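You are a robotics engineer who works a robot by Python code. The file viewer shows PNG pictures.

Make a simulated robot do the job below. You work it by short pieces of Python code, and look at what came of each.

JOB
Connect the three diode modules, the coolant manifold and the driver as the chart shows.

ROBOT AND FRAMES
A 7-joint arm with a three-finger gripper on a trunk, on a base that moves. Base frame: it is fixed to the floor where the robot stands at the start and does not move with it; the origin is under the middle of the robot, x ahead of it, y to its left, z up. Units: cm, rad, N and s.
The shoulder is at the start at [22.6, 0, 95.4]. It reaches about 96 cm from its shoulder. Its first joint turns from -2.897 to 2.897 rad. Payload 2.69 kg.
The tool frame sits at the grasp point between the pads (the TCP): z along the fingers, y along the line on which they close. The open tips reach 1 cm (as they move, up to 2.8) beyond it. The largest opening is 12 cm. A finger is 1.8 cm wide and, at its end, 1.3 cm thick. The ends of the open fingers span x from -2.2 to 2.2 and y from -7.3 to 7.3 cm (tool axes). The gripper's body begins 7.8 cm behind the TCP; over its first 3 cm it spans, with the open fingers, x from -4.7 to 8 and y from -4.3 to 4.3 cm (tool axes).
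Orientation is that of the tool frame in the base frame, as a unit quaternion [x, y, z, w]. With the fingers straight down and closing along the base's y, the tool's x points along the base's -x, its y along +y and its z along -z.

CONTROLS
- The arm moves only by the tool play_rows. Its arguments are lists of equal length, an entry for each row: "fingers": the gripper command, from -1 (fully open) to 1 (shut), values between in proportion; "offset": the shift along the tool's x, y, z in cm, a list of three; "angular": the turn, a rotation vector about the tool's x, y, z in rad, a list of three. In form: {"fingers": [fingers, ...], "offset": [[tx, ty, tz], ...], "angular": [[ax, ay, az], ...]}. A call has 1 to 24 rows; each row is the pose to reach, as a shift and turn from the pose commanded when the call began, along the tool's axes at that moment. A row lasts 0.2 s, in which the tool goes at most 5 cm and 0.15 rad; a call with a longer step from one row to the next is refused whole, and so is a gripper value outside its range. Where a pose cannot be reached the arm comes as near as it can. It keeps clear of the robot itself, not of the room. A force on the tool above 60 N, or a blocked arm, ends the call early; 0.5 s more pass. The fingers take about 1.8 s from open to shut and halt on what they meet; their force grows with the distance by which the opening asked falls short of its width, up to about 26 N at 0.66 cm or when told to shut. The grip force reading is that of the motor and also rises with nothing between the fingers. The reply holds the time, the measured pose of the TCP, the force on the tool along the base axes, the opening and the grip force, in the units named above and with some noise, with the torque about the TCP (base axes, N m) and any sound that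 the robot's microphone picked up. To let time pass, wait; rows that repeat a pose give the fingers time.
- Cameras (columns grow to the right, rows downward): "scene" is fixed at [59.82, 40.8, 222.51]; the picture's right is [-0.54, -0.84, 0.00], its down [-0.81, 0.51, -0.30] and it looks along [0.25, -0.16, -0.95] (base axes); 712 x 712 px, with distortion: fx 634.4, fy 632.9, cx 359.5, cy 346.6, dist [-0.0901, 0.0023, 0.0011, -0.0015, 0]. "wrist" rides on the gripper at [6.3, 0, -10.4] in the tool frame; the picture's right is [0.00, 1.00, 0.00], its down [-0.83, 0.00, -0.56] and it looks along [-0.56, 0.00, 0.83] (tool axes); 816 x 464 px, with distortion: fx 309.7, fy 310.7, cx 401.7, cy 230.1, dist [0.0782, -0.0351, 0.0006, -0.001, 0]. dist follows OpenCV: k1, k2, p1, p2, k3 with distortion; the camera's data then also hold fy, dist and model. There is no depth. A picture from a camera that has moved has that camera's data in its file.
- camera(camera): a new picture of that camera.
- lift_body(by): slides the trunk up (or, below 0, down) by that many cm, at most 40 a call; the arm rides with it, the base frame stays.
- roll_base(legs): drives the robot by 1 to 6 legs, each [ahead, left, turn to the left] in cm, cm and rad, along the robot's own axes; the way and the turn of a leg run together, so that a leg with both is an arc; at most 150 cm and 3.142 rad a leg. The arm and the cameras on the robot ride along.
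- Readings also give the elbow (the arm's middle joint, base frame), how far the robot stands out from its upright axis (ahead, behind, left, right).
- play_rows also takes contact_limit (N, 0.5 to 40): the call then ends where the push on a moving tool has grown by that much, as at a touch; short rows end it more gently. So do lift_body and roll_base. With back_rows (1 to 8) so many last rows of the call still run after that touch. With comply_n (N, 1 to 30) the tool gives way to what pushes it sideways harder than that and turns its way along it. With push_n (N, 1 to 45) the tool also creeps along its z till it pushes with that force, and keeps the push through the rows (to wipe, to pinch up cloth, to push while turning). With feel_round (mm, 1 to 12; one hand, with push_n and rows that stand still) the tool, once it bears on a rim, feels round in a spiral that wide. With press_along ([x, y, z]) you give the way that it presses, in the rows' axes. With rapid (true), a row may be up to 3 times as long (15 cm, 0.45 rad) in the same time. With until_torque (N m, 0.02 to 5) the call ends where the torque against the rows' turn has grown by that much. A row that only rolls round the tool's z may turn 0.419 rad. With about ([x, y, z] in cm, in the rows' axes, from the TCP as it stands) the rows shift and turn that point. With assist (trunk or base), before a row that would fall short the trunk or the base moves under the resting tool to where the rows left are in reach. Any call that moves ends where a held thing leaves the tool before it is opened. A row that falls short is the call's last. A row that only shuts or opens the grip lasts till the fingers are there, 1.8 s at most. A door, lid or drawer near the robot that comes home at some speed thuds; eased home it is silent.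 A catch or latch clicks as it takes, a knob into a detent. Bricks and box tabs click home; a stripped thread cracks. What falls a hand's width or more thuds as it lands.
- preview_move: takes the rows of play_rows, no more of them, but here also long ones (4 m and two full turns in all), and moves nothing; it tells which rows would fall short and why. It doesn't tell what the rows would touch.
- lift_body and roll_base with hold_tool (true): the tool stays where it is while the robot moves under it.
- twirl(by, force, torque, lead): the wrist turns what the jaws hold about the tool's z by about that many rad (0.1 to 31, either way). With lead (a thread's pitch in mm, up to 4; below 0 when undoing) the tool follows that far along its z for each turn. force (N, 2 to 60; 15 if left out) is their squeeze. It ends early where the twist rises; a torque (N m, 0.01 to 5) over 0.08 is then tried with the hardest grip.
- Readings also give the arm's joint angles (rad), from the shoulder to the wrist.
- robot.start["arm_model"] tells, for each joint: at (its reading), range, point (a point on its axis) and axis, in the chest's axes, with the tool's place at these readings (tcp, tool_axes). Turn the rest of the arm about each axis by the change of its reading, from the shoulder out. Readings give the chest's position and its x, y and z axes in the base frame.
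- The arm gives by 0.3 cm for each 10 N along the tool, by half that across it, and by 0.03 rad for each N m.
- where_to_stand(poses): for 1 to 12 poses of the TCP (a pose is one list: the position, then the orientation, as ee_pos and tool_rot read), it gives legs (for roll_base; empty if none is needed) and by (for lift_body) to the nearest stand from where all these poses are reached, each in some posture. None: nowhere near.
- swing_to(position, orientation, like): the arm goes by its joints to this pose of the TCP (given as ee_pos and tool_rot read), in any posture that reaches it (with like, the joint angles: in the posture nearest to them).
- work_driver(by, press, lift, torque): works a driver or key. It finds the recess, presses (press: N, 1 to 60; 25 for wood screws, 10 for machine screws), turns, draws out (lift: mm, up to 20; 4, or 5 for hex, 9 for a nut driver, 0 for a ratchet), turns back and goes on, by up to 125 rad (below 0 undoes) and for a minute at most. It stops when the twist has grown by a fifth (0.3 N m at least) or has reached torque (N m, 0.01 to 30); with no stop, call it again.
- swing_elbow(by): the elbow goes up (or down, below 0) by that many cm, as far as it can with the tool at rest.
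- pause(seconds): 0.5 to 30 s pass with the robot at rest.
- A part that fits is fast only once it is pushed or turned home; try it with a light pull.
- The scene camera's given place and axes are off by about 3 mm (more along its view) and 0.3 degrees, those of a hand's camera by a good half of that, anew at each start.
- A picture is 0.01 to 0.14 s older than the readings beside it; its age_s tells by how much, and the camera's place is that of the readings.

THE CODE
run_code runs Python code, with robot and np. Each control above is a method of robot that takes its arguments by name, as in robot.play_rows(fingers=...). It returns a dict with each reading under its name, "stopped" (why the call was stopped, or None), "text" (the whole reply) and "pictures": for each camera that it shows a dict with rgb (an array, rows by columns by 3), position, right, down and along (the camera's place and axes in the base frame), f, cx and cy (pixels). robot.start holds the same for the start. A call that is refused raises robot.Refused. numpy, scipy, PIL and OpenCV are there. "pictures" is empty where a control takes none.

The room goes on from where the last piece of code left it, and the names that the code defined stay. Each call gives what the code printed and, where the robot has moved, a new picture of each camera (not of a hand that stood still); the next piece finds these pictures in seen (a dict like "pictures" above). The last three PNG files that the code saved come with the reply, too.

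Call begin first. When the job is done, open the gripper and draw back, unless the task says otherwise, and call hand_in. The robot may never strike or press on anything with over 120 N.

Request:
begin()

```text
The code runs in /workdir/runs/start0.
clock: 0.0
ee_pos: [59.34, -22.28, 100.02]
tool_rot: [0.0, 1.0, 0.0, 0.0]
contact_force: [0.9, 0.0, 0.1]
wrist_torque: [-0.03, -0.03, 0.0]
opening: 12.01
gripper_force: 0.0
joint angles: [1.464, 1.852, -1.047, 1.756, 1.979, -2.005, 0.459]
elbow: [29.48, -33.45, 106.98]
trunk travel left (down, up): [-53.1, 8.2]
robot x, y, heading: [-0.4, -0.08, -0.003]
stands out: [64.4, 30.6, 30.6, 40.5]
chest position: [12.58, 0.03, 95.34]
chest axes: [[1.0, 0.0, 0.0], [0.0, 1.0, 0.0], [0.0, 0.0, 1.0]]
at 0 s; pictures: scene, wrist
```

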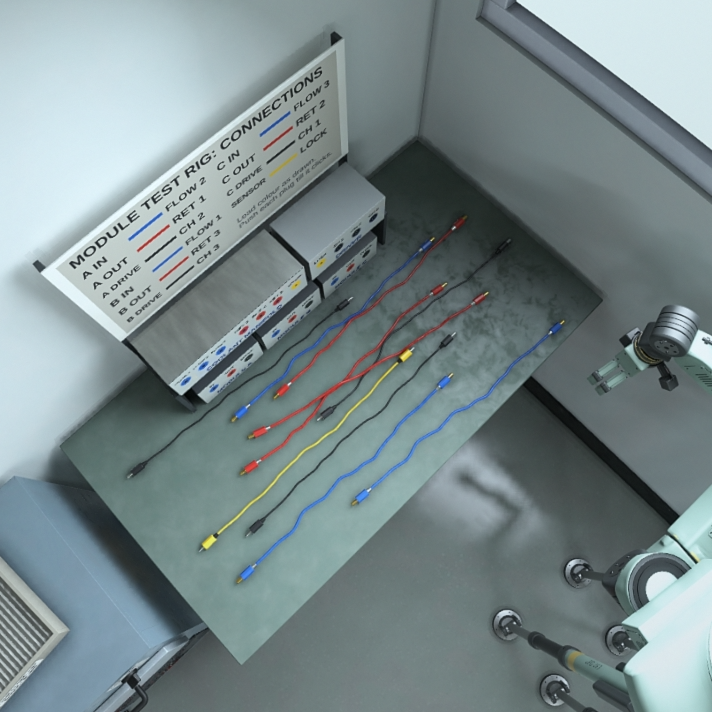

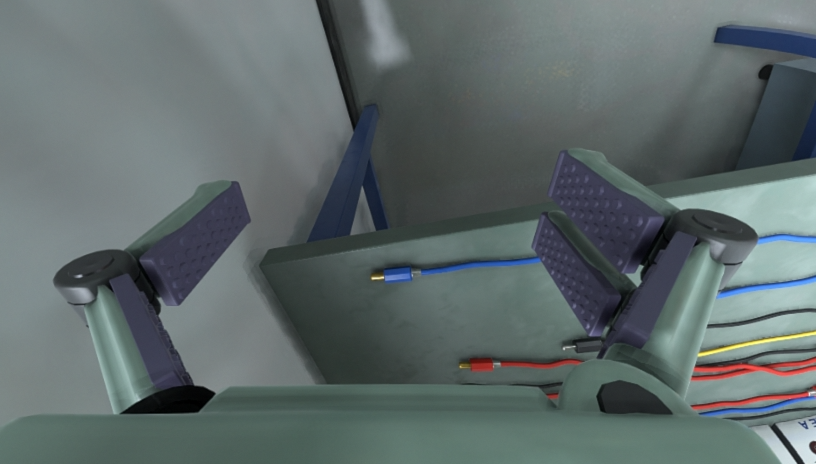

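```python
from PIL import Image
import cv2, time
s=robot.start
print({k:v for k,v in s.items() if k not in('pictures','text')})
for k,p in s['pictures'].items(): print(k,{a:b for a,b in p.items() if a!='rgb'})
im=s['pictures']['scene']['rgb']
Image.fromarray(im[20:440,20:440]).resize((1470,1470),Image.LANCZOS).save('a.png')
Image.fromarray(im[190:610,100:600]).resize((1500,1260),Image.LANCZOS).save('b.png')
```

```text
{'stopped': None, 'clock': 0.0, 'ee_pos': [59.34, -22.28, 100.02], 'tool_rot': [0.0, 1.0, 0.0, 0.0], 'contact_force': [0.9, 0.0, 0.1], 'wrist_torque': [-0.03, -0.03, 0.0], 'opening': 12.01, 'gripper_force': 0.0, 'joint angles': [1.464, 1.852, -1.047, 1.756, 1.979, -2.005, 0.459], 'elbow': [29.48, -33.45, 106.98], 'trunk travel left (down, up)': [-53.1, 8.2], 'robot x, y, heading': [-0.4, -0.08, -0.003], 'stands out': [64.4, 30.6, 30.6, 40.5], 'chest position': [12.58, 0.03, 95.34], 'chest axes': [[1.0, 0.0, 0.0], [0.0, 1.0, 0.0], [0.0, 0.0, 1.0]], 'arm_model': {'at': [1.46451, 1.85127, -1.0465, 1.7558, 1.97955, -2.00591, 0.45867], 'range': [[-2.86234, 2.86234], [-1.15192, 2.16421], [-2.56563, 2.56563], [0.03491, 2.56563], [-2.86234, 2.86234], [-2.00713, 2.00713], [-3.00197, 3.00197]], 'point': [[10.0, 0.0, 10.0], [10.0, 0.0, 0.0], [11.1, -10.32, 2.99], [16.66, -33.59, 11.66], [26.92, -32.13, 17.8], [46.82, -22.3, 28.13], [46.82, -22.3, 21.13]], 'axis': [[0.0, 0.0, -1.0], [-0.9944, -0.1061, 0.0], [0.102, -0.9555, 0.2768], [-0.5233, 0.1852, 0.8318], [0.8129, 0.4015, 0.422], [0.4427, -0.8967, 0.0003], [0.0006, -0.0001, -1.0]], 'slides': [False, False, False, False, False, False, False], 'tcp': [46.83, -22.3, 4.59], 'tool_axes': [[-1.0, 0.0, -0.0006], [0.0, 1.0, -0.0001], [0.0006, -0.0001, -1.0]]}}
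scene {'position': array([ 59.82,  40.8 , 222.51]), 'right': array([-0.5374, -0.8433,  0.    ]), 'down': array([-0.805 ,  0.513 , -0.2979]), 'along': array([ 0.2513, -0.1601, -0.9546]), 'f': 634.4, 'cx': 359.5, 'cy': 346.6, 'fy': 632.9, 'dist': array([-0.0901,  0.0023,  0.0011, -0.0015,  0.    ]), 'model': 'radial', 'age_s': 0.045}
wrist {'position': array([ 53.13, -22.17, 110.4 ]), 'right': array([-0.0048,  1.    , -0.0011]), 'down': array([0.8302, 0.0046, 0.5575]), 'along': array([ 0.5575,  0.0018, -0.8302]), 'f': 309.7, 'cx': 401.7, 'cy': 230.1, 'fy': 310.7, 'dist': array([ 0.0782, -0.0351,  0.0006, -0.001 ,  0.    ]), 'model': 'radial', 'age_s': 0.048}
at 0 s; pictures: a.png, b.png
```

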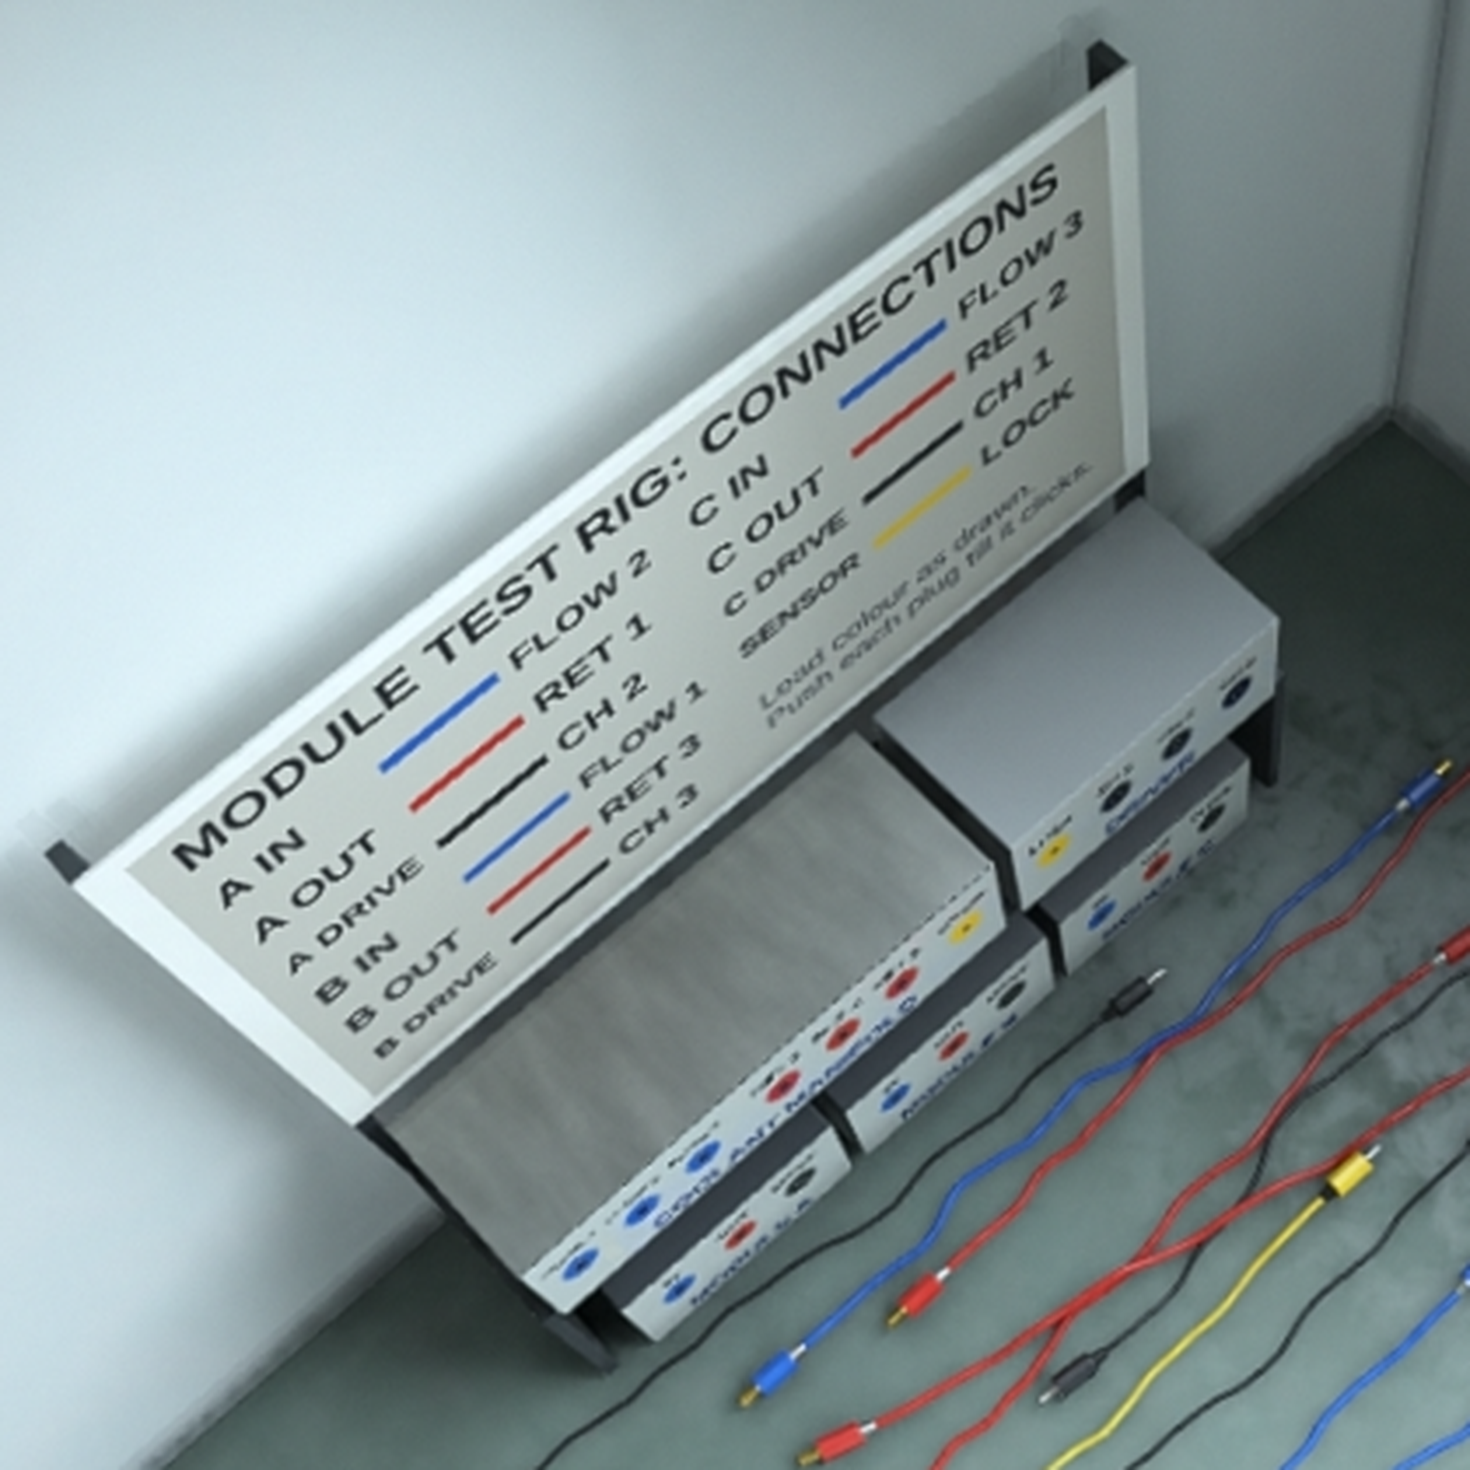

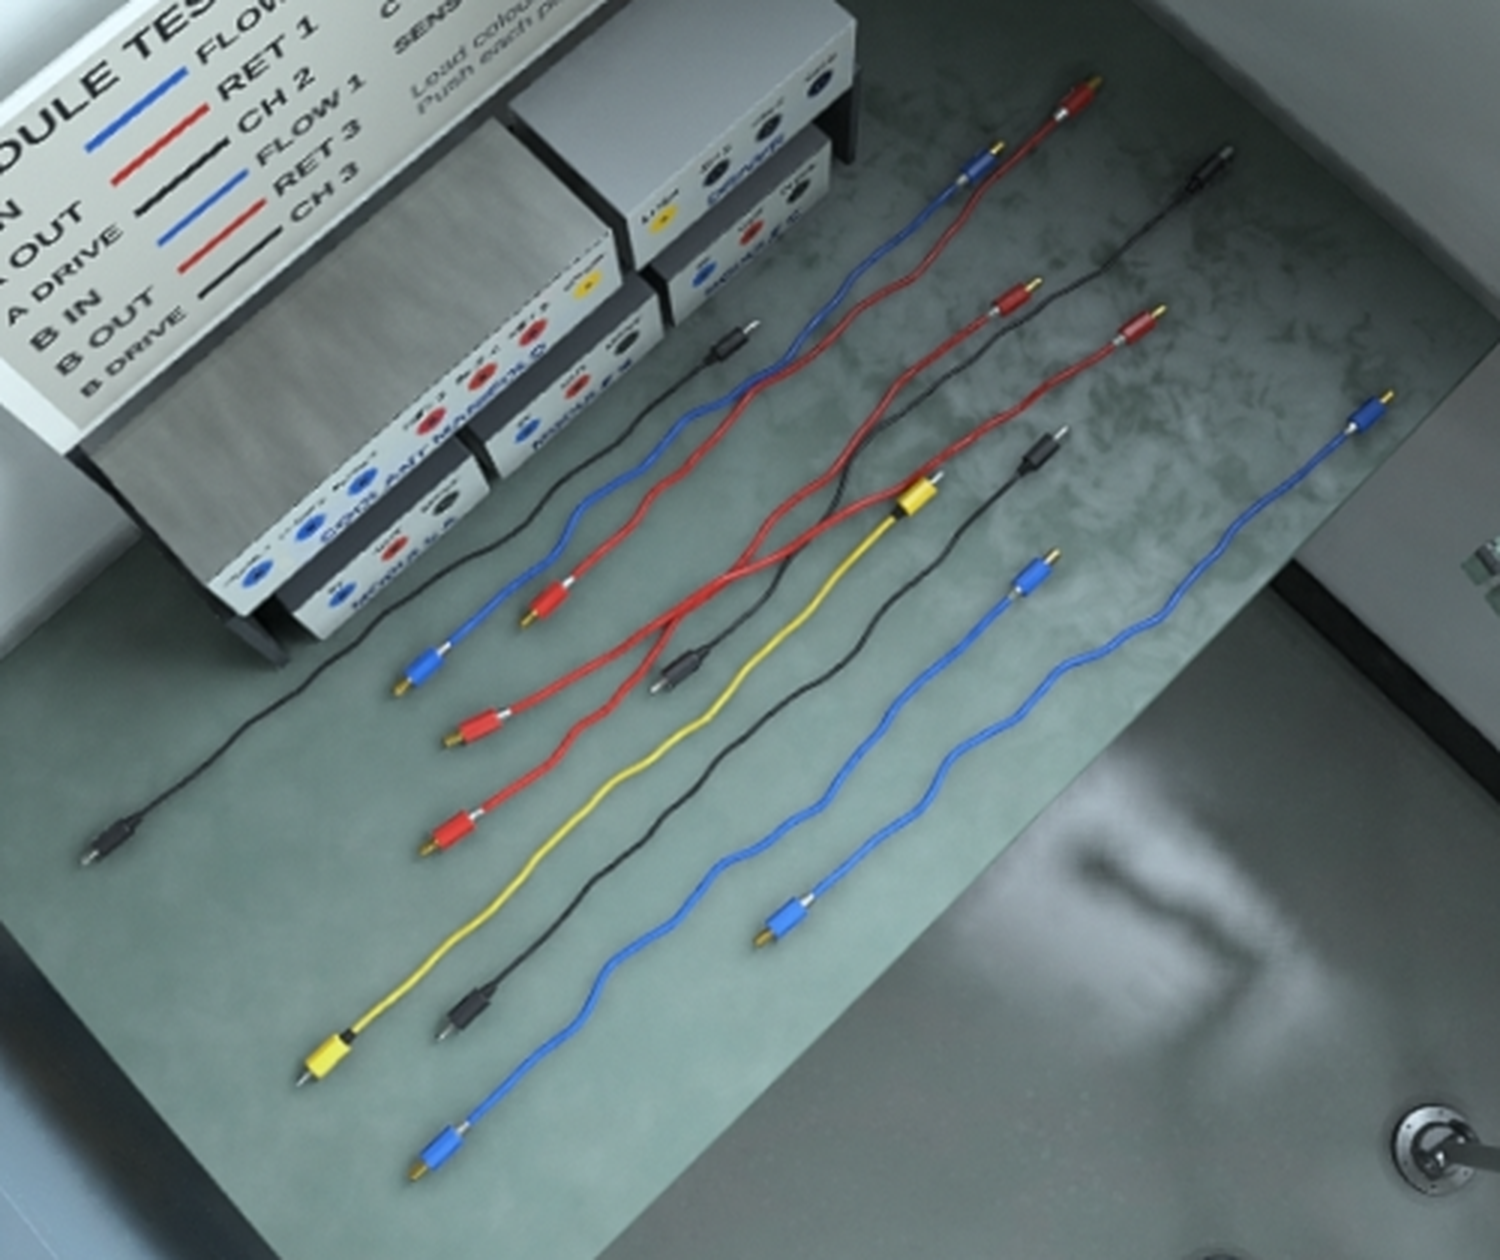

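```python
from scipy.spatial.transform import Rotation as Rot
np.set_printoptions(precision=2,suppress=True,linewidth=150)
def Kof(p): return np.array([[p['f'],0,p['cx']],[0,p['fy'],p['cy']],[0,0,1.]])
def Rof(p):
    M=np.array([p['right'],p['down'],p['along']],float).T
    u,s_,vt=np.linalg.svd(M); return u@vt
def ray(p,uv):
    x=cv2.undistortPointsIter(np.array([[uv]],float),Kof(p),np.array(p['dist'],float),None,None,(3,50,1e-9))[0,0]
    d=Rof(p)@np.array([x[0],x[1],1.]); return np.array(p['position'],float),d/np.linalg.norm(d)
def proj(p,X):
    X=np.atleast_2d(np.array(X,float)); c=(X-p['position'])@Rof(p)
    uv,_=cv2.projectPoints(c.reshape(-1,1,3),np.zeros(3),np.zeros(3),Kof(p),np.array(p['dist'],float))
    uv=uv[:,0]; return uv[0] if len(uv)==1 else uv
def onz(p,uv,z):
    o,d=ray(p,uv); return o+d*(z-o[2])/d[2]
def onplane(p,uv,P0,n):
    o,d=ray(p,uv); return o+d*((np.array(P0)-o)@n)/(d@n)
def tri(obs):
    A=np.zeros((3,3));b=np.zeros(3);rs=[ray(p,uv) for p,uv in obs]
    for o,d in rs:
        M=np.eye(3)-np.outer(d,d);A+=M;b+=M@o
    X=np.linalg.solve(A,b)
    return X,np.array([np.linalg.norm(np.cross(X-o,d)) for o,d in rs])
S0=s['pictures']['scene'];W0=s['pictures']['wrist']
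print(tri([(S0,(100+1371/3,190+412/3)),(W0,(398,274))]))
print(tri([(S0,(100+1139/3,190+327/3)),(W0,(482,365))]))
print(tri([(S0,(603,300)),(W0,(261,264))]))
```

```text
(array([ 75.15, -22.66,  86.08]), array([0.23, 0.23]))
(array([ 90.44, -11.66,  86.19]), array([0.11, 0.11]))
(array([ 74.9 , -37.16,  84.6 ]), array([0.07, 0.07]))
at 0 s; pictures: none, as the robot has not moved
```

```python
ZT=85.2
for n,uv in dict(c1=(603,300),c2=(242,664),c3=(60,445),c4=(418,138),rigLfoot=(194,411),rigRfoot=(383,245),modA_L=(207,403),modA_R=(263,353),modB_L=(266,350),modB_R=(321,300),modC_L=(324,298),modC_R=(376,253)).items(): print(n,onz(S0,uv,ZT))
def topview(p,z=86,x0=55,x1=145,y0=-50,y1=90,sc=10,name='top.png',grid=True):
    xs=x1-np.arange(int((x1-x0)*sc))/sc; ys=y1-np.arange(int((y1-y0)*sc))/sc
    XX,YY=np.meshgrid(xs,ys,indexing='ij')
    c=(np.stack([XX,YY,np.full_like(XX,z)],-1).reshape(-1,3)-p['position'])@Rof(p)
    x=c[:,0]/c[:,2];y=c[:,1]/c[:,2];k1,k2,p1,p2,k3=p['dist'];r2=x*x+y*y
    f=1+k1*r2+k2*r2*r2
    u=p['f']*(x*f+2*p1*x*y+p2*(r2+2*x*x))+p['cx'];v=p['fy']*(y*f+p1*(r2+2*y*y)+2*p2*x*y)+p['cy']
    bad=(c[:,2]<0.1)|(r2>3.2);u[bad]=-10
    out=cv2.remap(np.ascontiguousarray(p['rgb']),u.reshape(XX.shape).astype('f4'),v.reshape(XX.shape).astype('f4'),cv2.INTER_CUBIC)
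    if grid:
        st=10 if sc<20 else 5 if sc<40 else 1
        for gx in range(int(np.ceil(x0/st))*st,int(x1)+1,st):
            r=int((x1-gx)*sc);cv2.putText(out,str(gx),(2,r-2),0,0.5,(255,255,255),1)
            for gy in range(int(np.ceil(y0/st))*st,int(y1)+1,st):
                cv2.drawMarker(out,(int((y1-gy)*sc),r),(255,255,255),cv2.MARKER_CROSS,7,1)
        for gy in range(int(np.ceil(y0/st))*st,int(y1)+1,st): cv2.putText(out,str(gy),(int((y1-gy)*sc)+2,out.shape[0]-4),0,0.5,(255,255,255),1)
    if name: Image.fromarray(out).save(name)
    return out
topview(S0);
```

```text
c1 [ 74.84 -36.9   85.2 ]
c2 [52.29 73.46 85.2 ]
c3 [112.26  85.71  85.2 ]
c4 [135.22 -25.05  85.2 ]
rigLfoot [103.02  56.64  85.2 ]
rigRfoot [114.48  -0.71  85.2 ]
modA_L [103.06  53.32  85.2 ]
modA_R [106.42  37.01  85.2 ]
modB_L [106.67  36.08  85.2 ]
modB_R [110.35  19.2   85.2 ]
modC_L [110.4   18.35  85.2 ]
modC_R [113.6    1.86  85.2 ]
at 0 s; pictures: top.png
```

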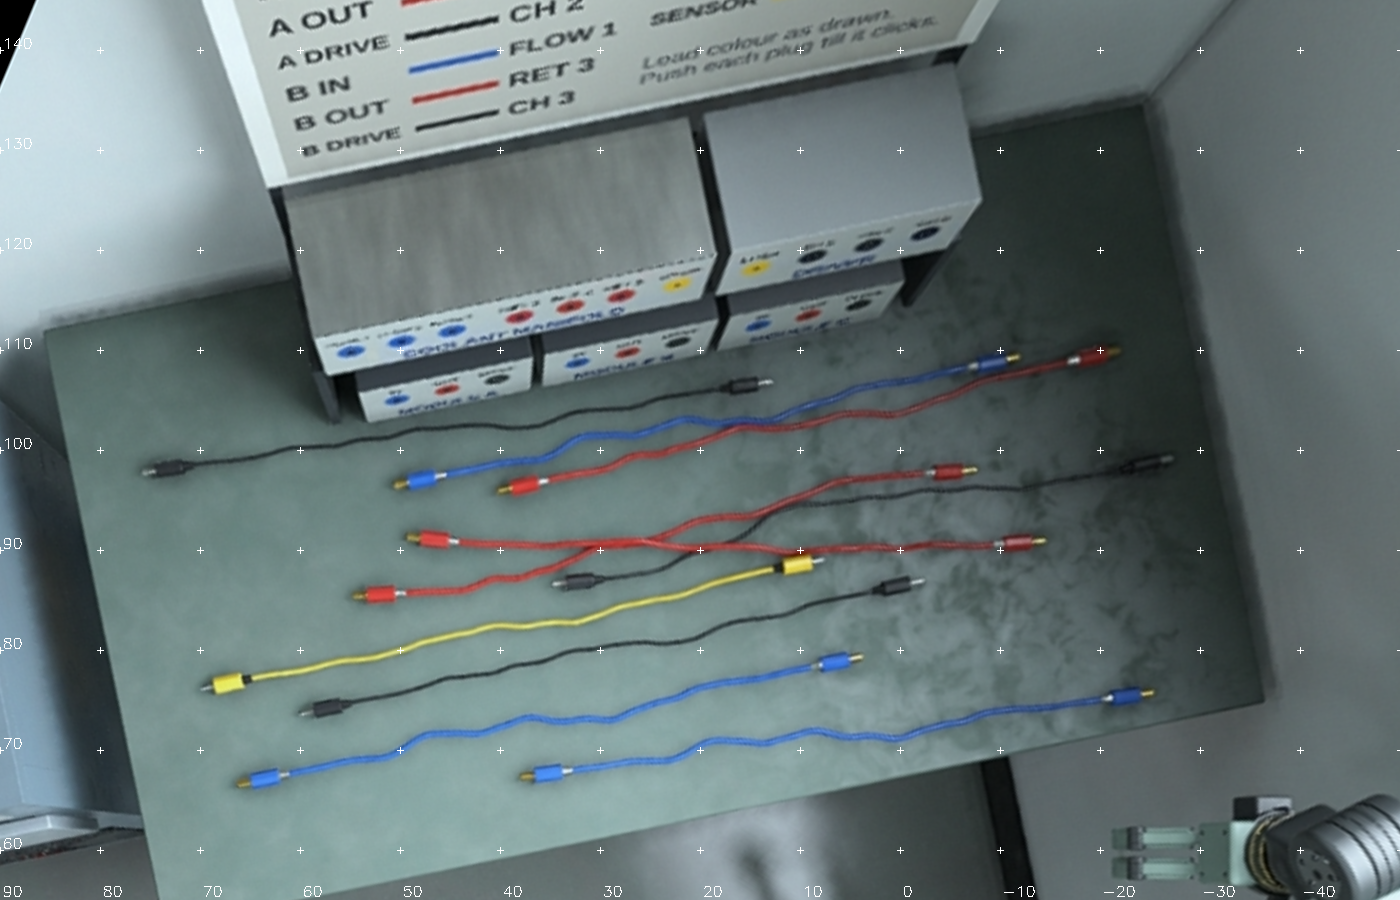

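```python
LAST={}
def upd(r):
    global LAST; LAST=r; return r
def brief(r=None):
    r=r or LAST
    print('t',r['clock'],'pos',r['ee_pos'],'q',r['tool_rot'],'F',r['contact_force'],'T',r['wrist_torque'],'open',r['opening'],'gf',r['gripper_force'],'\n  j',r['joint angles'],'elb',r['elbow'],'stop',r['stopped'])
r=upd(robot.lift_body(by=8)); print(r['text'])
r=upd(robot.roll_base(legs=[[0,10,0],[24,0,0],[0,0,0.203]])); print(r['text'])
```

```text
clock: 1.5
ee_pos: [59.56, -22.29, 107.87]
tool_rot: [0.0, 1.0, 0.0, 0.0]
contact_force: [0.5, 0.9, -0.1]
wrist_torque: [0.01, 0.01, 0.0]
opening: 12.01
gripper_force: 0.1
joint angles: [1.464, 1.85, -1.047, 1.758, 1.977, -2.005, 0.459]
elbow: [29.14, -33.94, 115.22]
trunk travel left (down, up): [-61.1, 0.2]
robot x, y, heading: [-0.4, -0.08, -0.003]
stands out: [64.4, 30.6, 30.6, 40.5]
chest position: [12.72, -0.05, 103.52]
chest axes: [[1.0, 0.0, -0.0002], [0.0, 1.0, 0.0], [0.0002, 0.0, 1.0]]
clock: 5.4
ee_pos: [86.8, 0.43, 108.0]
tool_rot: [-0.102, 0.995, -0.001, 0.0]
contact_force: [-0.4, -0.1, 0.0]
wrist_torque: [-0.03, 0.02, 0.0]
opening: 12.01
gripper_force: 0.0
joint angles: [1.464, 1.85, -1.047, 1.756, 1.977, -2.005, 0.459]
elbow: [59.67, -16.83, 115.12]
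trunk travel left (down, up): [-61.1, 0.2]
robot x, y, heading: [23.85, 10.39, 0.208]
stands out: [64.4, 30.6, 30.6, 40.5]
chest position: [36.29, 12.84, 103.36]
chest axes: [[0.9793, 0.2022, -0.0002], [-0.2022, 0.9793, -0.0001], [0.0001, 0.0002, 1.0]]
at 5 s; pictures: scene, wrist
```

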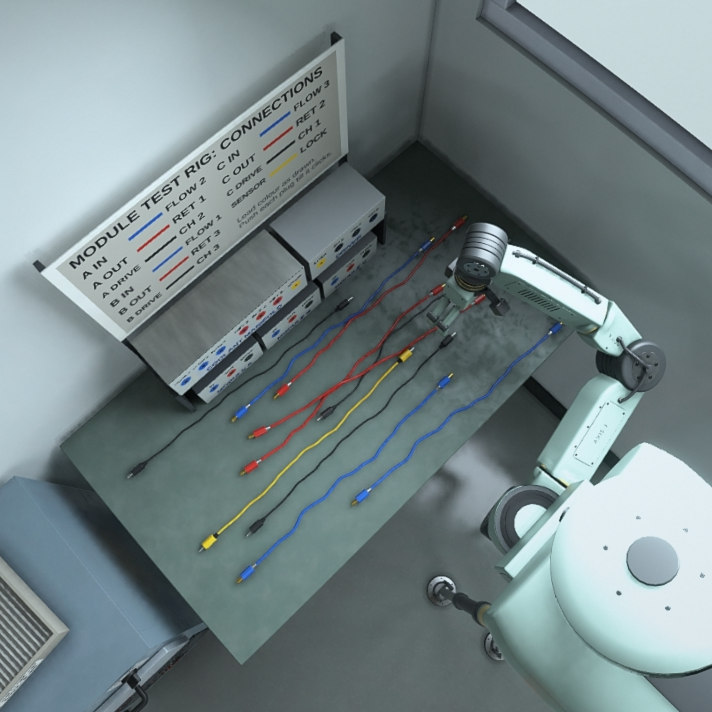

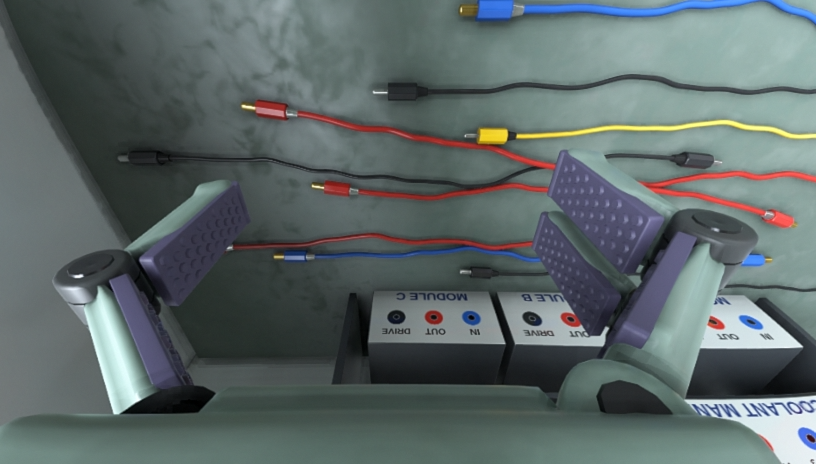

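```python
ANG=0.2
def Rz(a): return Rot.from_euler('z',a).as_matrix()
def Ry(a): return Rot.from_euler('y',a).as_matrix()
def Rx(a): return Rot.from_euler('x',a).as_matrix()
RT=Rz(ANG)
def B(p): return RT@np.array(p,float)      # table->base
def T(p): return RT.T@np.array(p,float)    # base->table
D0=np.diag([-1.,1,-1])
def ori(yaw=0,tilt=0,roll=0): return Rz(np.radians(yaw))@Rx(np.radians(roll))@Ry(-np.radians(tilt))@D0   # table frame
def pose(r=None):
    r=r or LAST
    return T(r['ee_pos']),RT.T@Rot.from_quat(r['tool_rot']).as_matrix()
def angs(R):
    e=Rot.from_matrix(R@D0).as_euler('ZXY',degrees=True); return np.array([e[0],-e[2],e[1]])
FING=-1.0
def st(r=None):
    r=r or LAST; p,R=pose(r)
    print('t',r['clock'],'uvz',p,'yaw,tilt,roll',angs(R),'F',T(r['contact_force']),'open',r['opening'],'gf',r['gripper_force'],'\n   j',r['joint angles'],'elb',T(r['elbow']),'stop:',r['stopped'])
    extra=[l for l in r['text'].split('\n') if l.split(':')[0] not in ('clock','ee_pos','tool_rot','contact_force','wrist_torque','opening','gripper_force','joint angles','elbow','trunk travel left (down, up)','robot x, y, heading','stands out','chest position','chest axes')]
    if extra: print('   >>',extra)
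def mkrows(wps,step=3.0,astep=0.12,start=None):
    p0,R0=start or pose(); pts=[]; pa,Ra=p0,R0
    for pb,Rb in wps:
        pb=np.array(pb,float); Rb=Ra if Rb is None else Rb
        rv=Rot.from_matrix(Ra.T@Rb).as_rotvec()
        n=max(1,int(np.ceil(max(np.linalg.norm(pb-pa)/step,np.linalg.norm(rv)/astep))))
        for i in range(1,n+1): pts.append((pa+(pb-pa)*i/n,Ra@Rot.from_rotvec(rv*i/n).as_matrix()))
        pa,Ra=pb,Rb
    return pts
def rel(pts,start):
    p0,R0=start
    return [(R0.T@(p-p0)).tolist() for p,R in pts],[Rot.from_matrix(R0.T@R).as_rotvec().tolist() for p,R in pts]
def path(wps,f=None,step=3.0,astep=0.12,**kw):
    global FING
    if f is not None: FING=f
    start=pose(); pts=mkrows(wps,step,astep,start)
    while pts:
        ch,pts=pts[:24],pts[24:]
        o,a=rel(ch,start)
        r=upd(robot.play_rows(fingers=[FING]*len(ch),offset=o,angular=a,**kw))
        if r['stopped']: print('STOPPED',r['stopped']); break
        start=ch[-1]
    return LAST
def move(p,R=None,f=None,**kw): return path([(p,R)],f,**kw)
def prev(wps):
    start=pose(); pts=mkrows(wps,8,0.3,start); o,a=rel(pts[:24],start)
    r=robot.preview_move(fingers=[FING]*len(o),offset=o,angular=a); print(r['text'])
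def still(n=3,f=None):
    global FING
    if f is not None: FING=f
    return upd(robot.play_rows(fingers=[FING]*n,offset=[[0,0,0]]*n,angular=[[0,0,0]]*n))
def totab(p):
    q=dict(p)
    for k in('position','right','down','along'): q[k]=T(p[k])
    return q
def cam(c='wrist'):
    r=robot.camera(camera=c); return totab(r['pictures'][c])
def show(p,name='a.png',box=None,sc=2,marks=(),flip=False):
    im=p['rgb']; x0,y0,x1,y1=box or (0,0,im.shape[1],im.shape[0])
    o=np.array(Image.fromarray(im[y0:y1,x0:x1]).resize((int((x1-x0)*sc),int((y1-y0)*sc)),Image.BICUBIC))
    for m in marks: cv2.drawMarker(o,(int(round((m[0]+.5-x0)*sc-.5)),int(round((m[1]+.5-y0)*sc-.5))),(0,255,0),cv2.MARKER_CROSS,9,1)
    if flip: o=o[::-1,::-1]
    Image.fromarray(o).save(name)
S0t=totab(S0)
st()
W1=totab(seen['wrist'])
prev([((92,5,105),ori(0,45))])
```

```text
t 5.4 uvz [ 85.16 -16.82 108.  ] yaw,tilt,roll [ 0.25 -0.01 -0.11] F [-0.41 -0.02  0.  ] open 12.01 gf 0.0 
   j [1.464, 1.85, -1.047, 1.756, 1.977, -2.005, 0.459] elb [ 55.14 -28.35 115.12] stop: None
every row is in reach
at 5 s; pictures: scene, wrist
```

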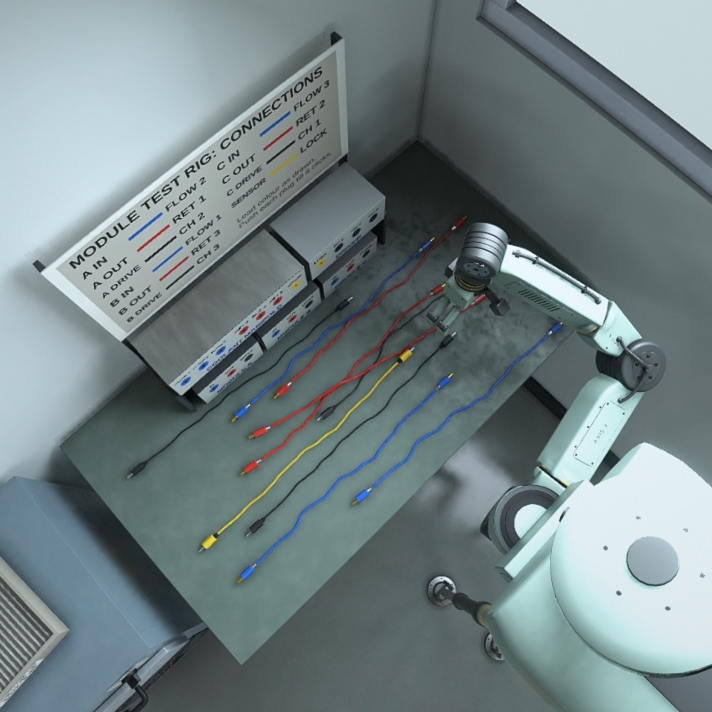

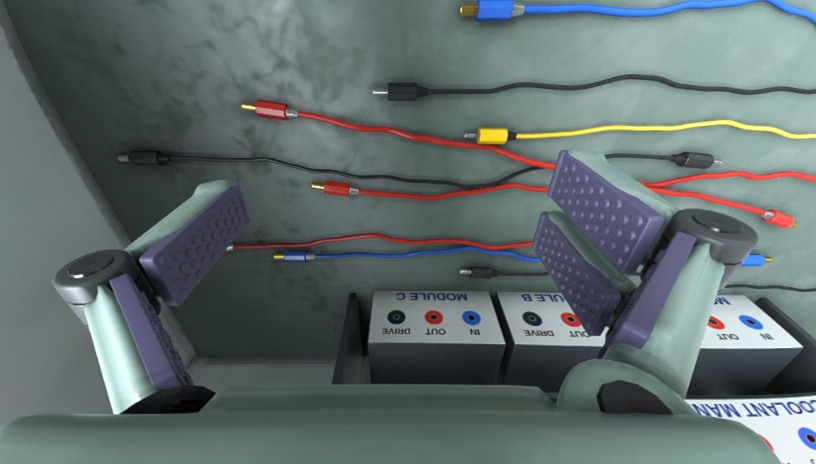

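```python
V=[]
for i,v in enumerate((-15,5,24)):
    move((100,v,101),ori(0,40)); still(2); st()
    p=cam(); V.append(p); show(p,f'v{i}.png',sc=2,flip=True)
```

```text
t 7.4 uvz [ 99.84 -15.   100.91] yaw,tilt,roll [ 0.2  40.09  0.14] F [-0.18  0.14 -0.5 ] open 12.01 gf 0.0 
   j [1.475, 1.581, -1.148, 2.004, 1.405, -1.346, 0.543] elb [ 55.07 -30.16 105.11] stop: None
   >> ['mean force: [0.12, 0.32, 0.17]', "joints allow a turn about the tool's z of: [2.618, -3.491]"]
t 9.7 uvz [100.16   4.93 101.09] yaw,tilt,roll [-0.2  40.08  0.05] F [ 0.43  1.14 -0.3 ] open 12.01 gf 0.0 
   j [1.124, 1.731, -1.211, 2.171, 1.288, -1.443, 1.094] elb [ 66.45 -24.91 110.89] stop: None
   >> ['mean force: [0.0, -0.01, 0.39]', "joints allow a turn about the tool's z of: [2.094, -4.014]"]
t 12.2 uvz [100.06  24.09 100.69] yaw,tilt,roll [-0.2  40.08  0.05] F [-0.2   0.04 -0.4 ] open 12.01 gf 0.0 
   j [0.607, 1.88, -1.335, 2.026, 1.255, -1.56, 1.454] elb [ 78.4  -10.92 115.13] stop: None
   >> ['mean force: [-0.28, -0.09, -0.24]', "joints allow a turn about the tool's z of: [1.745, -4.363]"]
at 12 s; pictures: scene, wrist, v0.png, v1.png, v2.png
```

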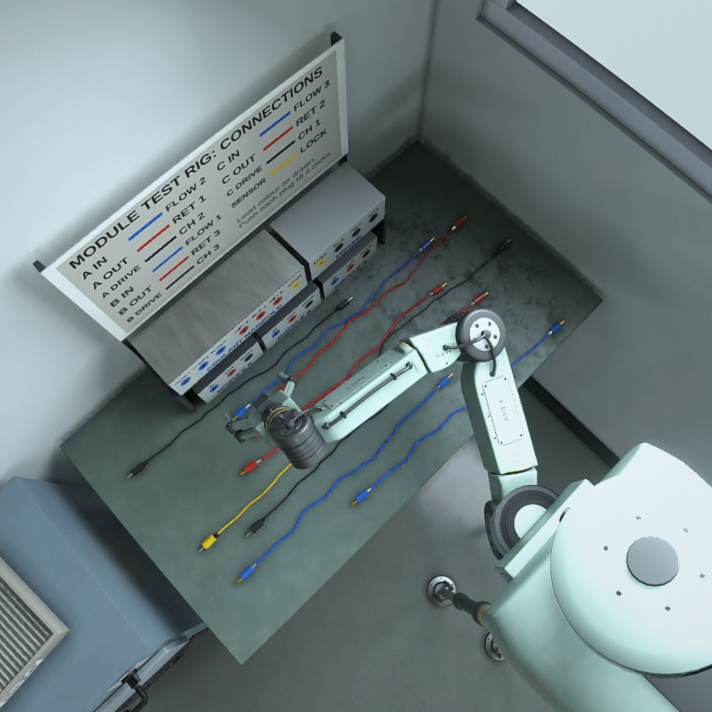

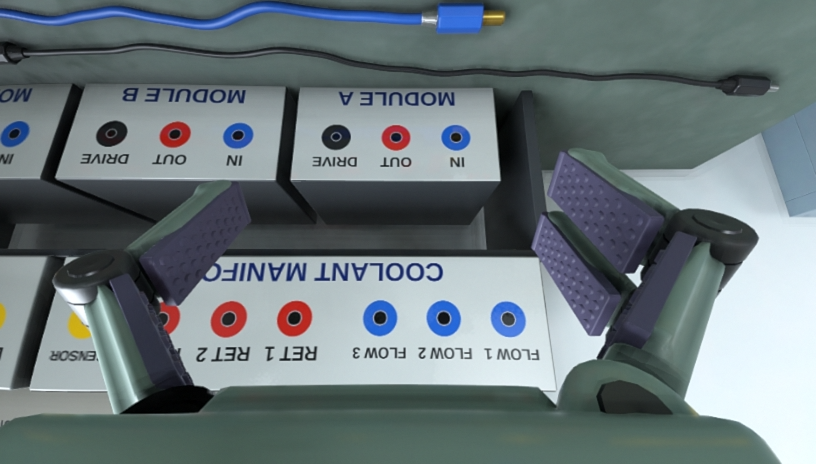

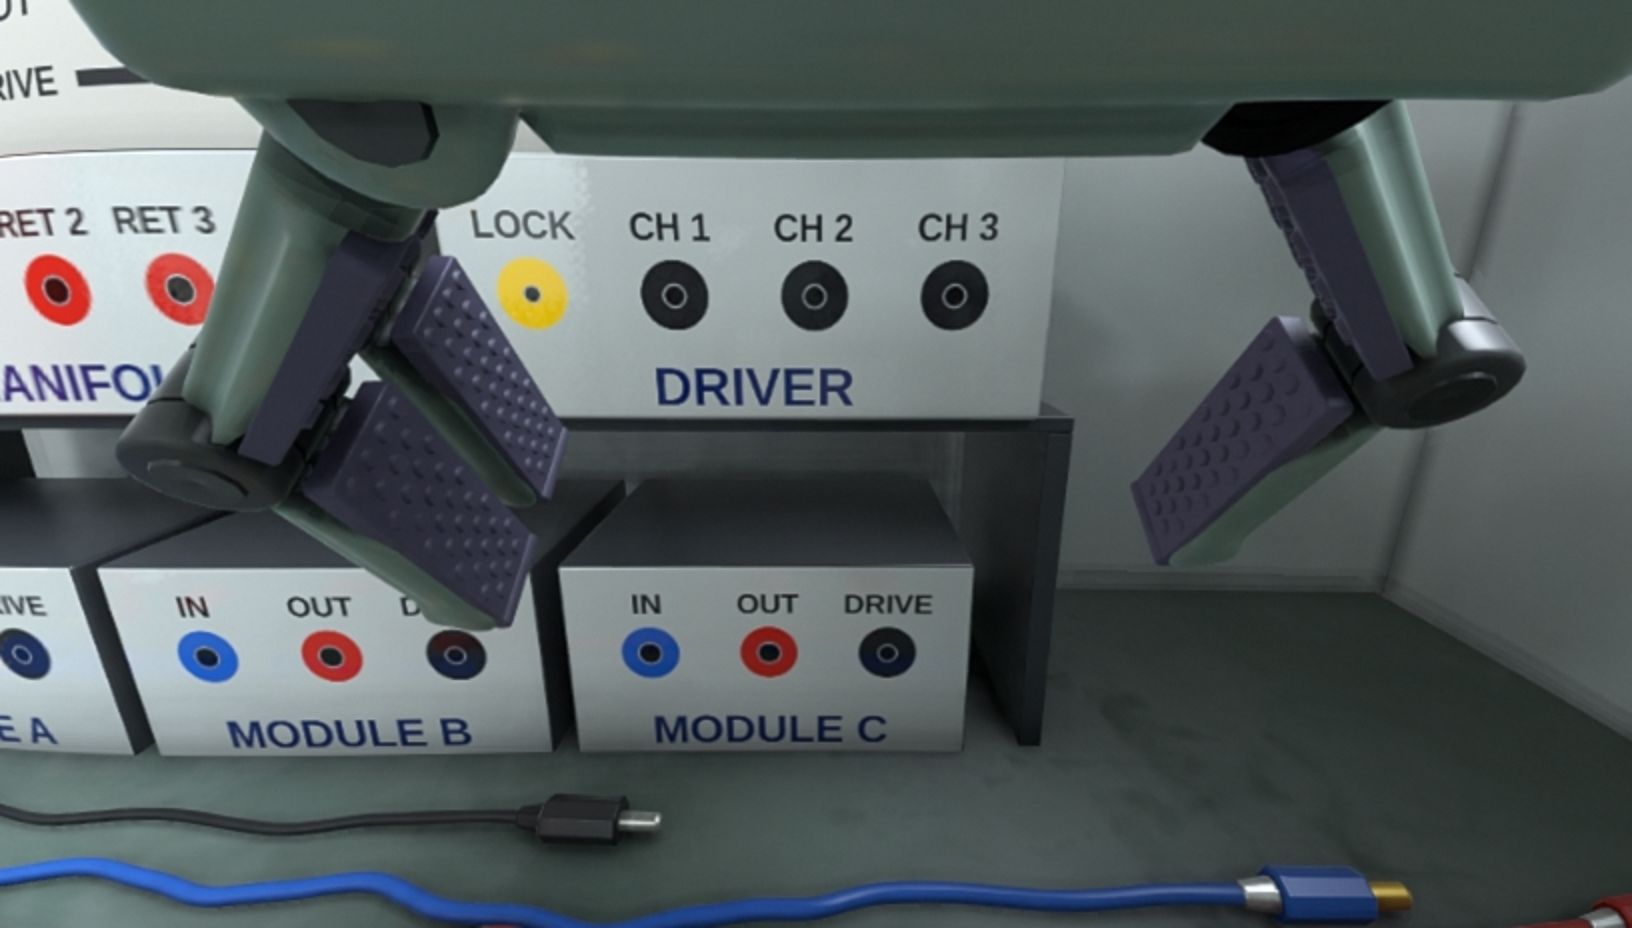

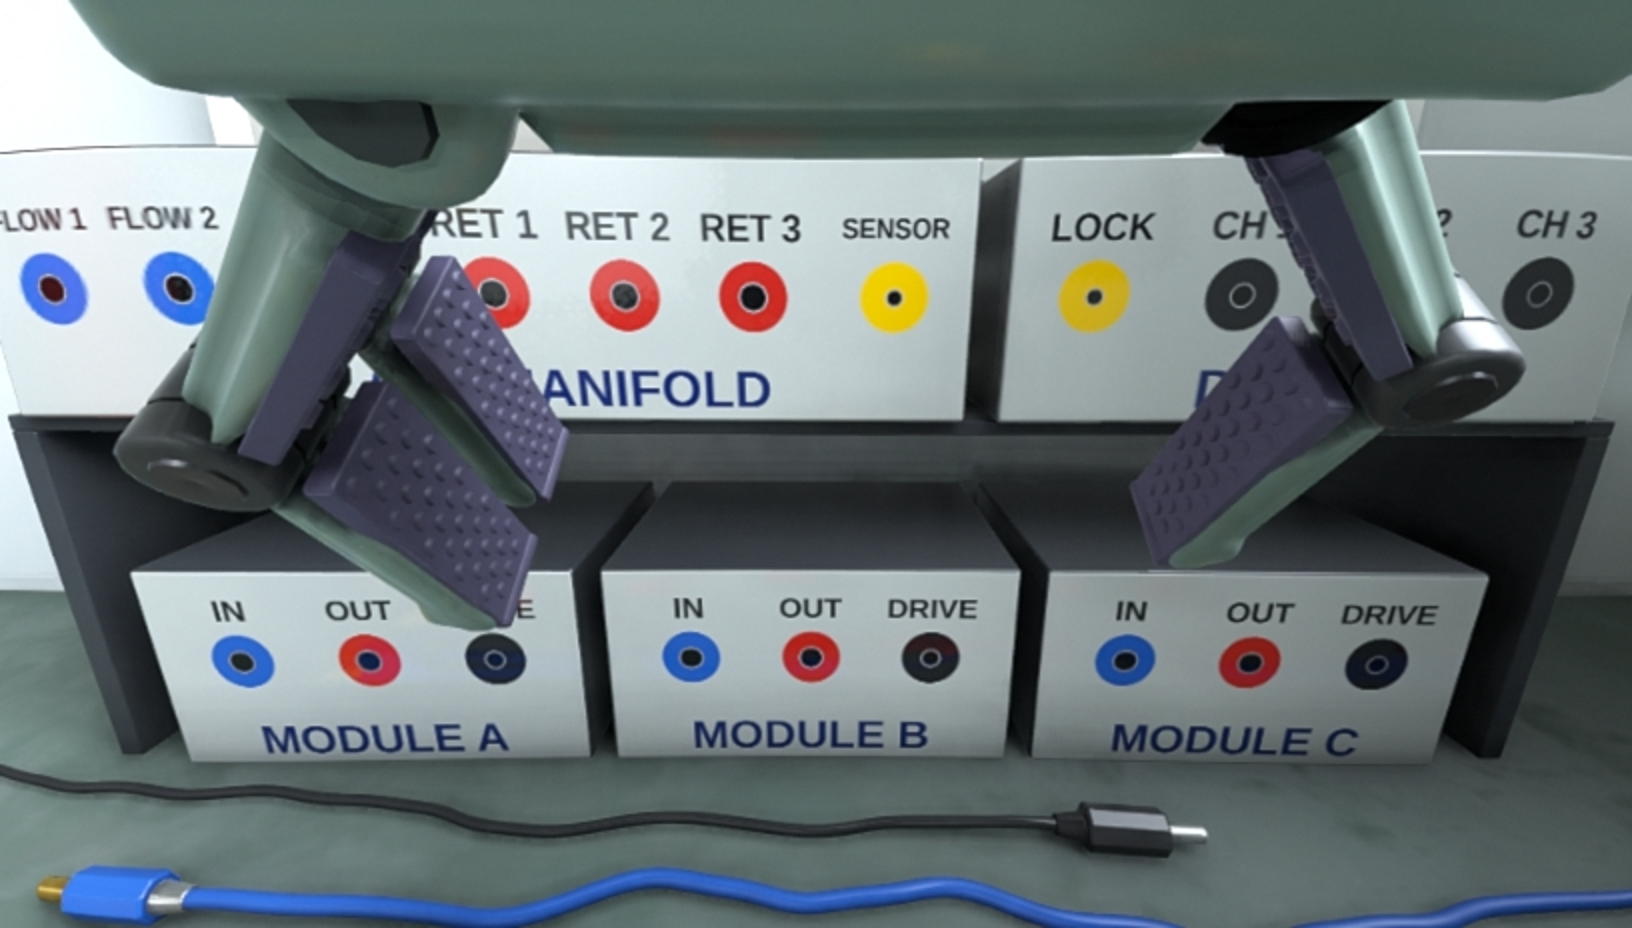

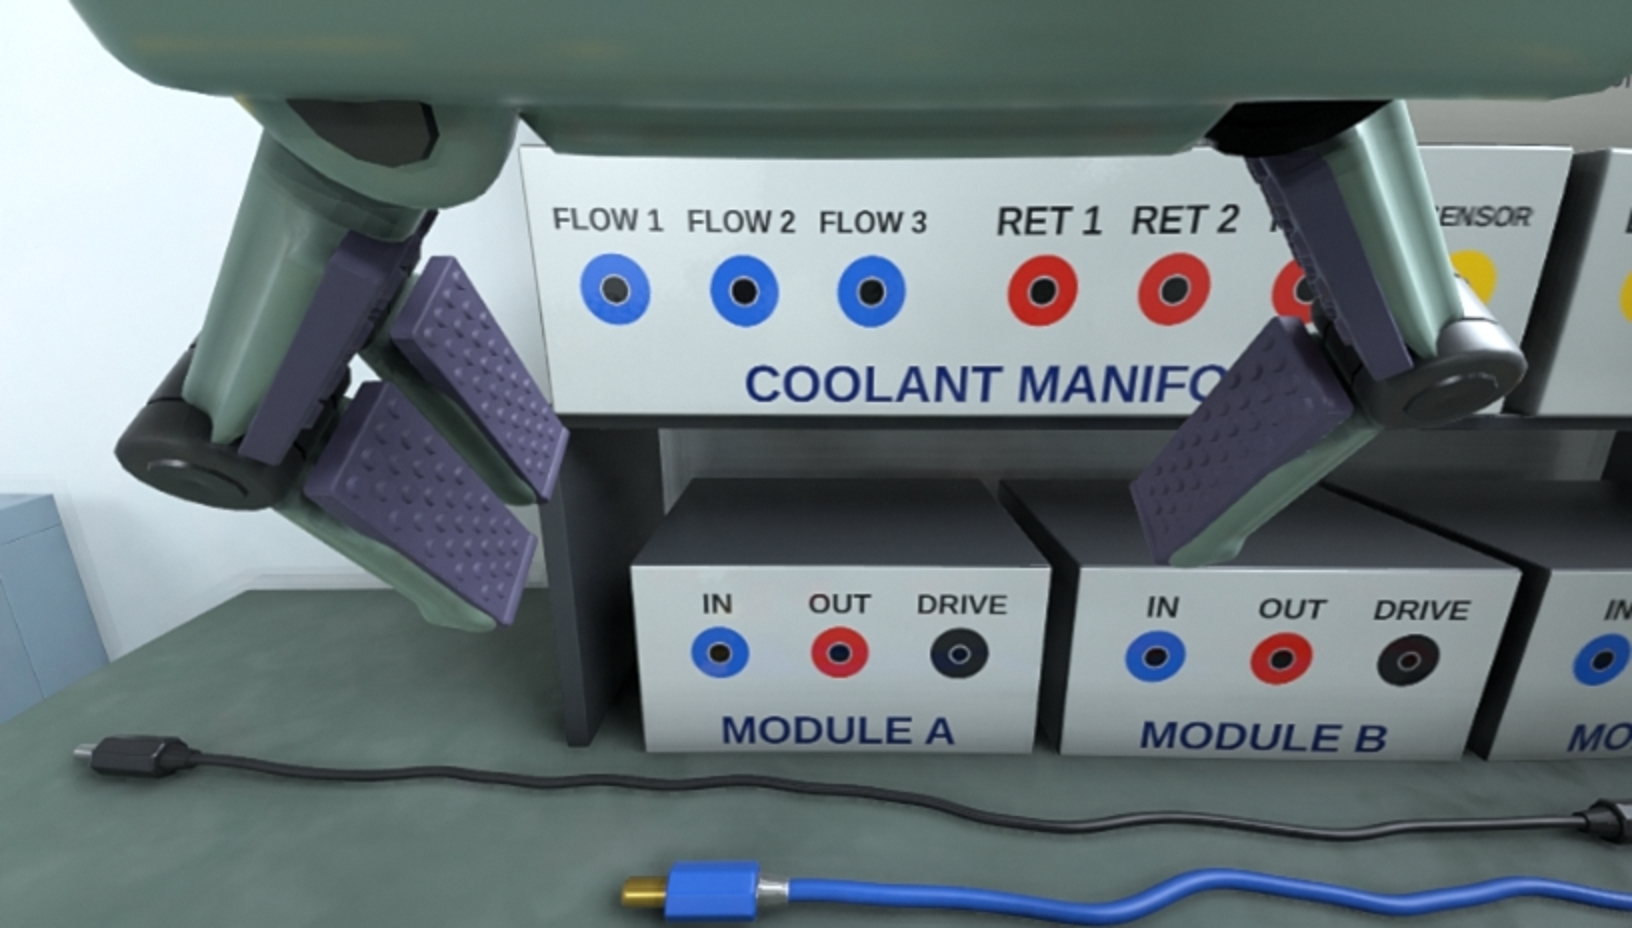

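```python
def unflip(x,y,sc=2): return (816-(x+.5)/sc-.5, 464-(y+.5)/sc-.5)
man={'A_IN':[(1,242,661),(2,720,653)],'A_OUT':[(1,370,661),(2,840,653)],'A_DR':[(1,495,659),(2,959,654),(0,22,655)],
'B_IN':[(0,207,657),(1,691,657),(2,1156,657)],'B_OUT':[(0,331,657),(1,811,657),(2,1282,659)],'B_DR':[(0,456,655),(1,930,657),(2,1408,660)],
'C_IN':[(0,650,653),(1,1125,660),(2,1602,660)],'C_OUT':[(0,769,652),(1,1250,663)],'C_DR':[(0,887,653),(1,1377,664)],
'F1':[(1,53,289),(2,615,289)],'F2':[(1,179,288),(2,744,291)],'R1':[(1,494,293),(2,1043,290)],'R2':[(0,57,290),(1,624,296),(2,1174,289)],'R3':[(0,180,289),(1,753,297)],
'LOCK':[(0,532,293),(1,1094,296)],'CH1':[(0,675,295),(1,1241,295)],'CH3':[(0,955,295),(1,1539,293)]}
SK={}
for k,o in man.items():
    X,e=tri([(V[i],unflip(x,y)) for i,x,y in o]); SK[k]=X; print(k,X,e)
SK['F3']=onplane(V[2],unflip(871,291),SK['F2'],np.array([1,0,0.]));SK['SENS']=onplane(V[1],unflip(894,297),SK['R3'],np.array([1,0,0.]));SK['CH2']=onplane(V[0],unflip(814,296),SK['CH1'],np.array([1,0,0.]))
print(SK['F3'],SK['SENS'],SK['CH2'])
```

```text
A_IN [111.02  28.45  90.15] [0.01 0.01]
A_OUT [111.11  23.52  90.07] [0.02 0.02]
A_DR [111.38  18.61  89.89] [0.12 0.06 0.08]
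B_IN [111.4   10.61  89.9 ] [0.07 0.1  0.05]
B_OUT [111.42   5.61  89.88] [0.04 0.07 0.05]
B_DR [111.48   0.61  89.88] [0.03 0.06 0.04]
C_IN [111.48  -7.38  89.87] [0.01 0.01 0.01]
C_OUT [111.5  -12.38  89.85] [0.02 0.02]
C_DR [111.46 -17.36  89.89] [0.01 0.01]
F1 [111.06  31.41 104.45] [0.02 0.02]
F2 [111.06  26.98 104.45] [0.03 0.03]
R1 [111.2   16.59 104.45] [0.02 0.02]
R2 [111.44  12.11 104.4 ] [0.09 0.11 0.06]
R3 [111.59   7.69 104.4 ] [0.04 0.04]
LOCK [111.55  -4.38 104.4 ] [0.04 0.04]
CH1 [111.56  -9.4  104.38] [0.03 0.03]
CH3 [111.5  -19.38 104.39] [0.03 0.03]
[111.06  22.56 104.43] [111.59   2.65 104.45] [111.56 -14.36 104.34]
at 12 s; pictures: none, as the robot has not moved
```

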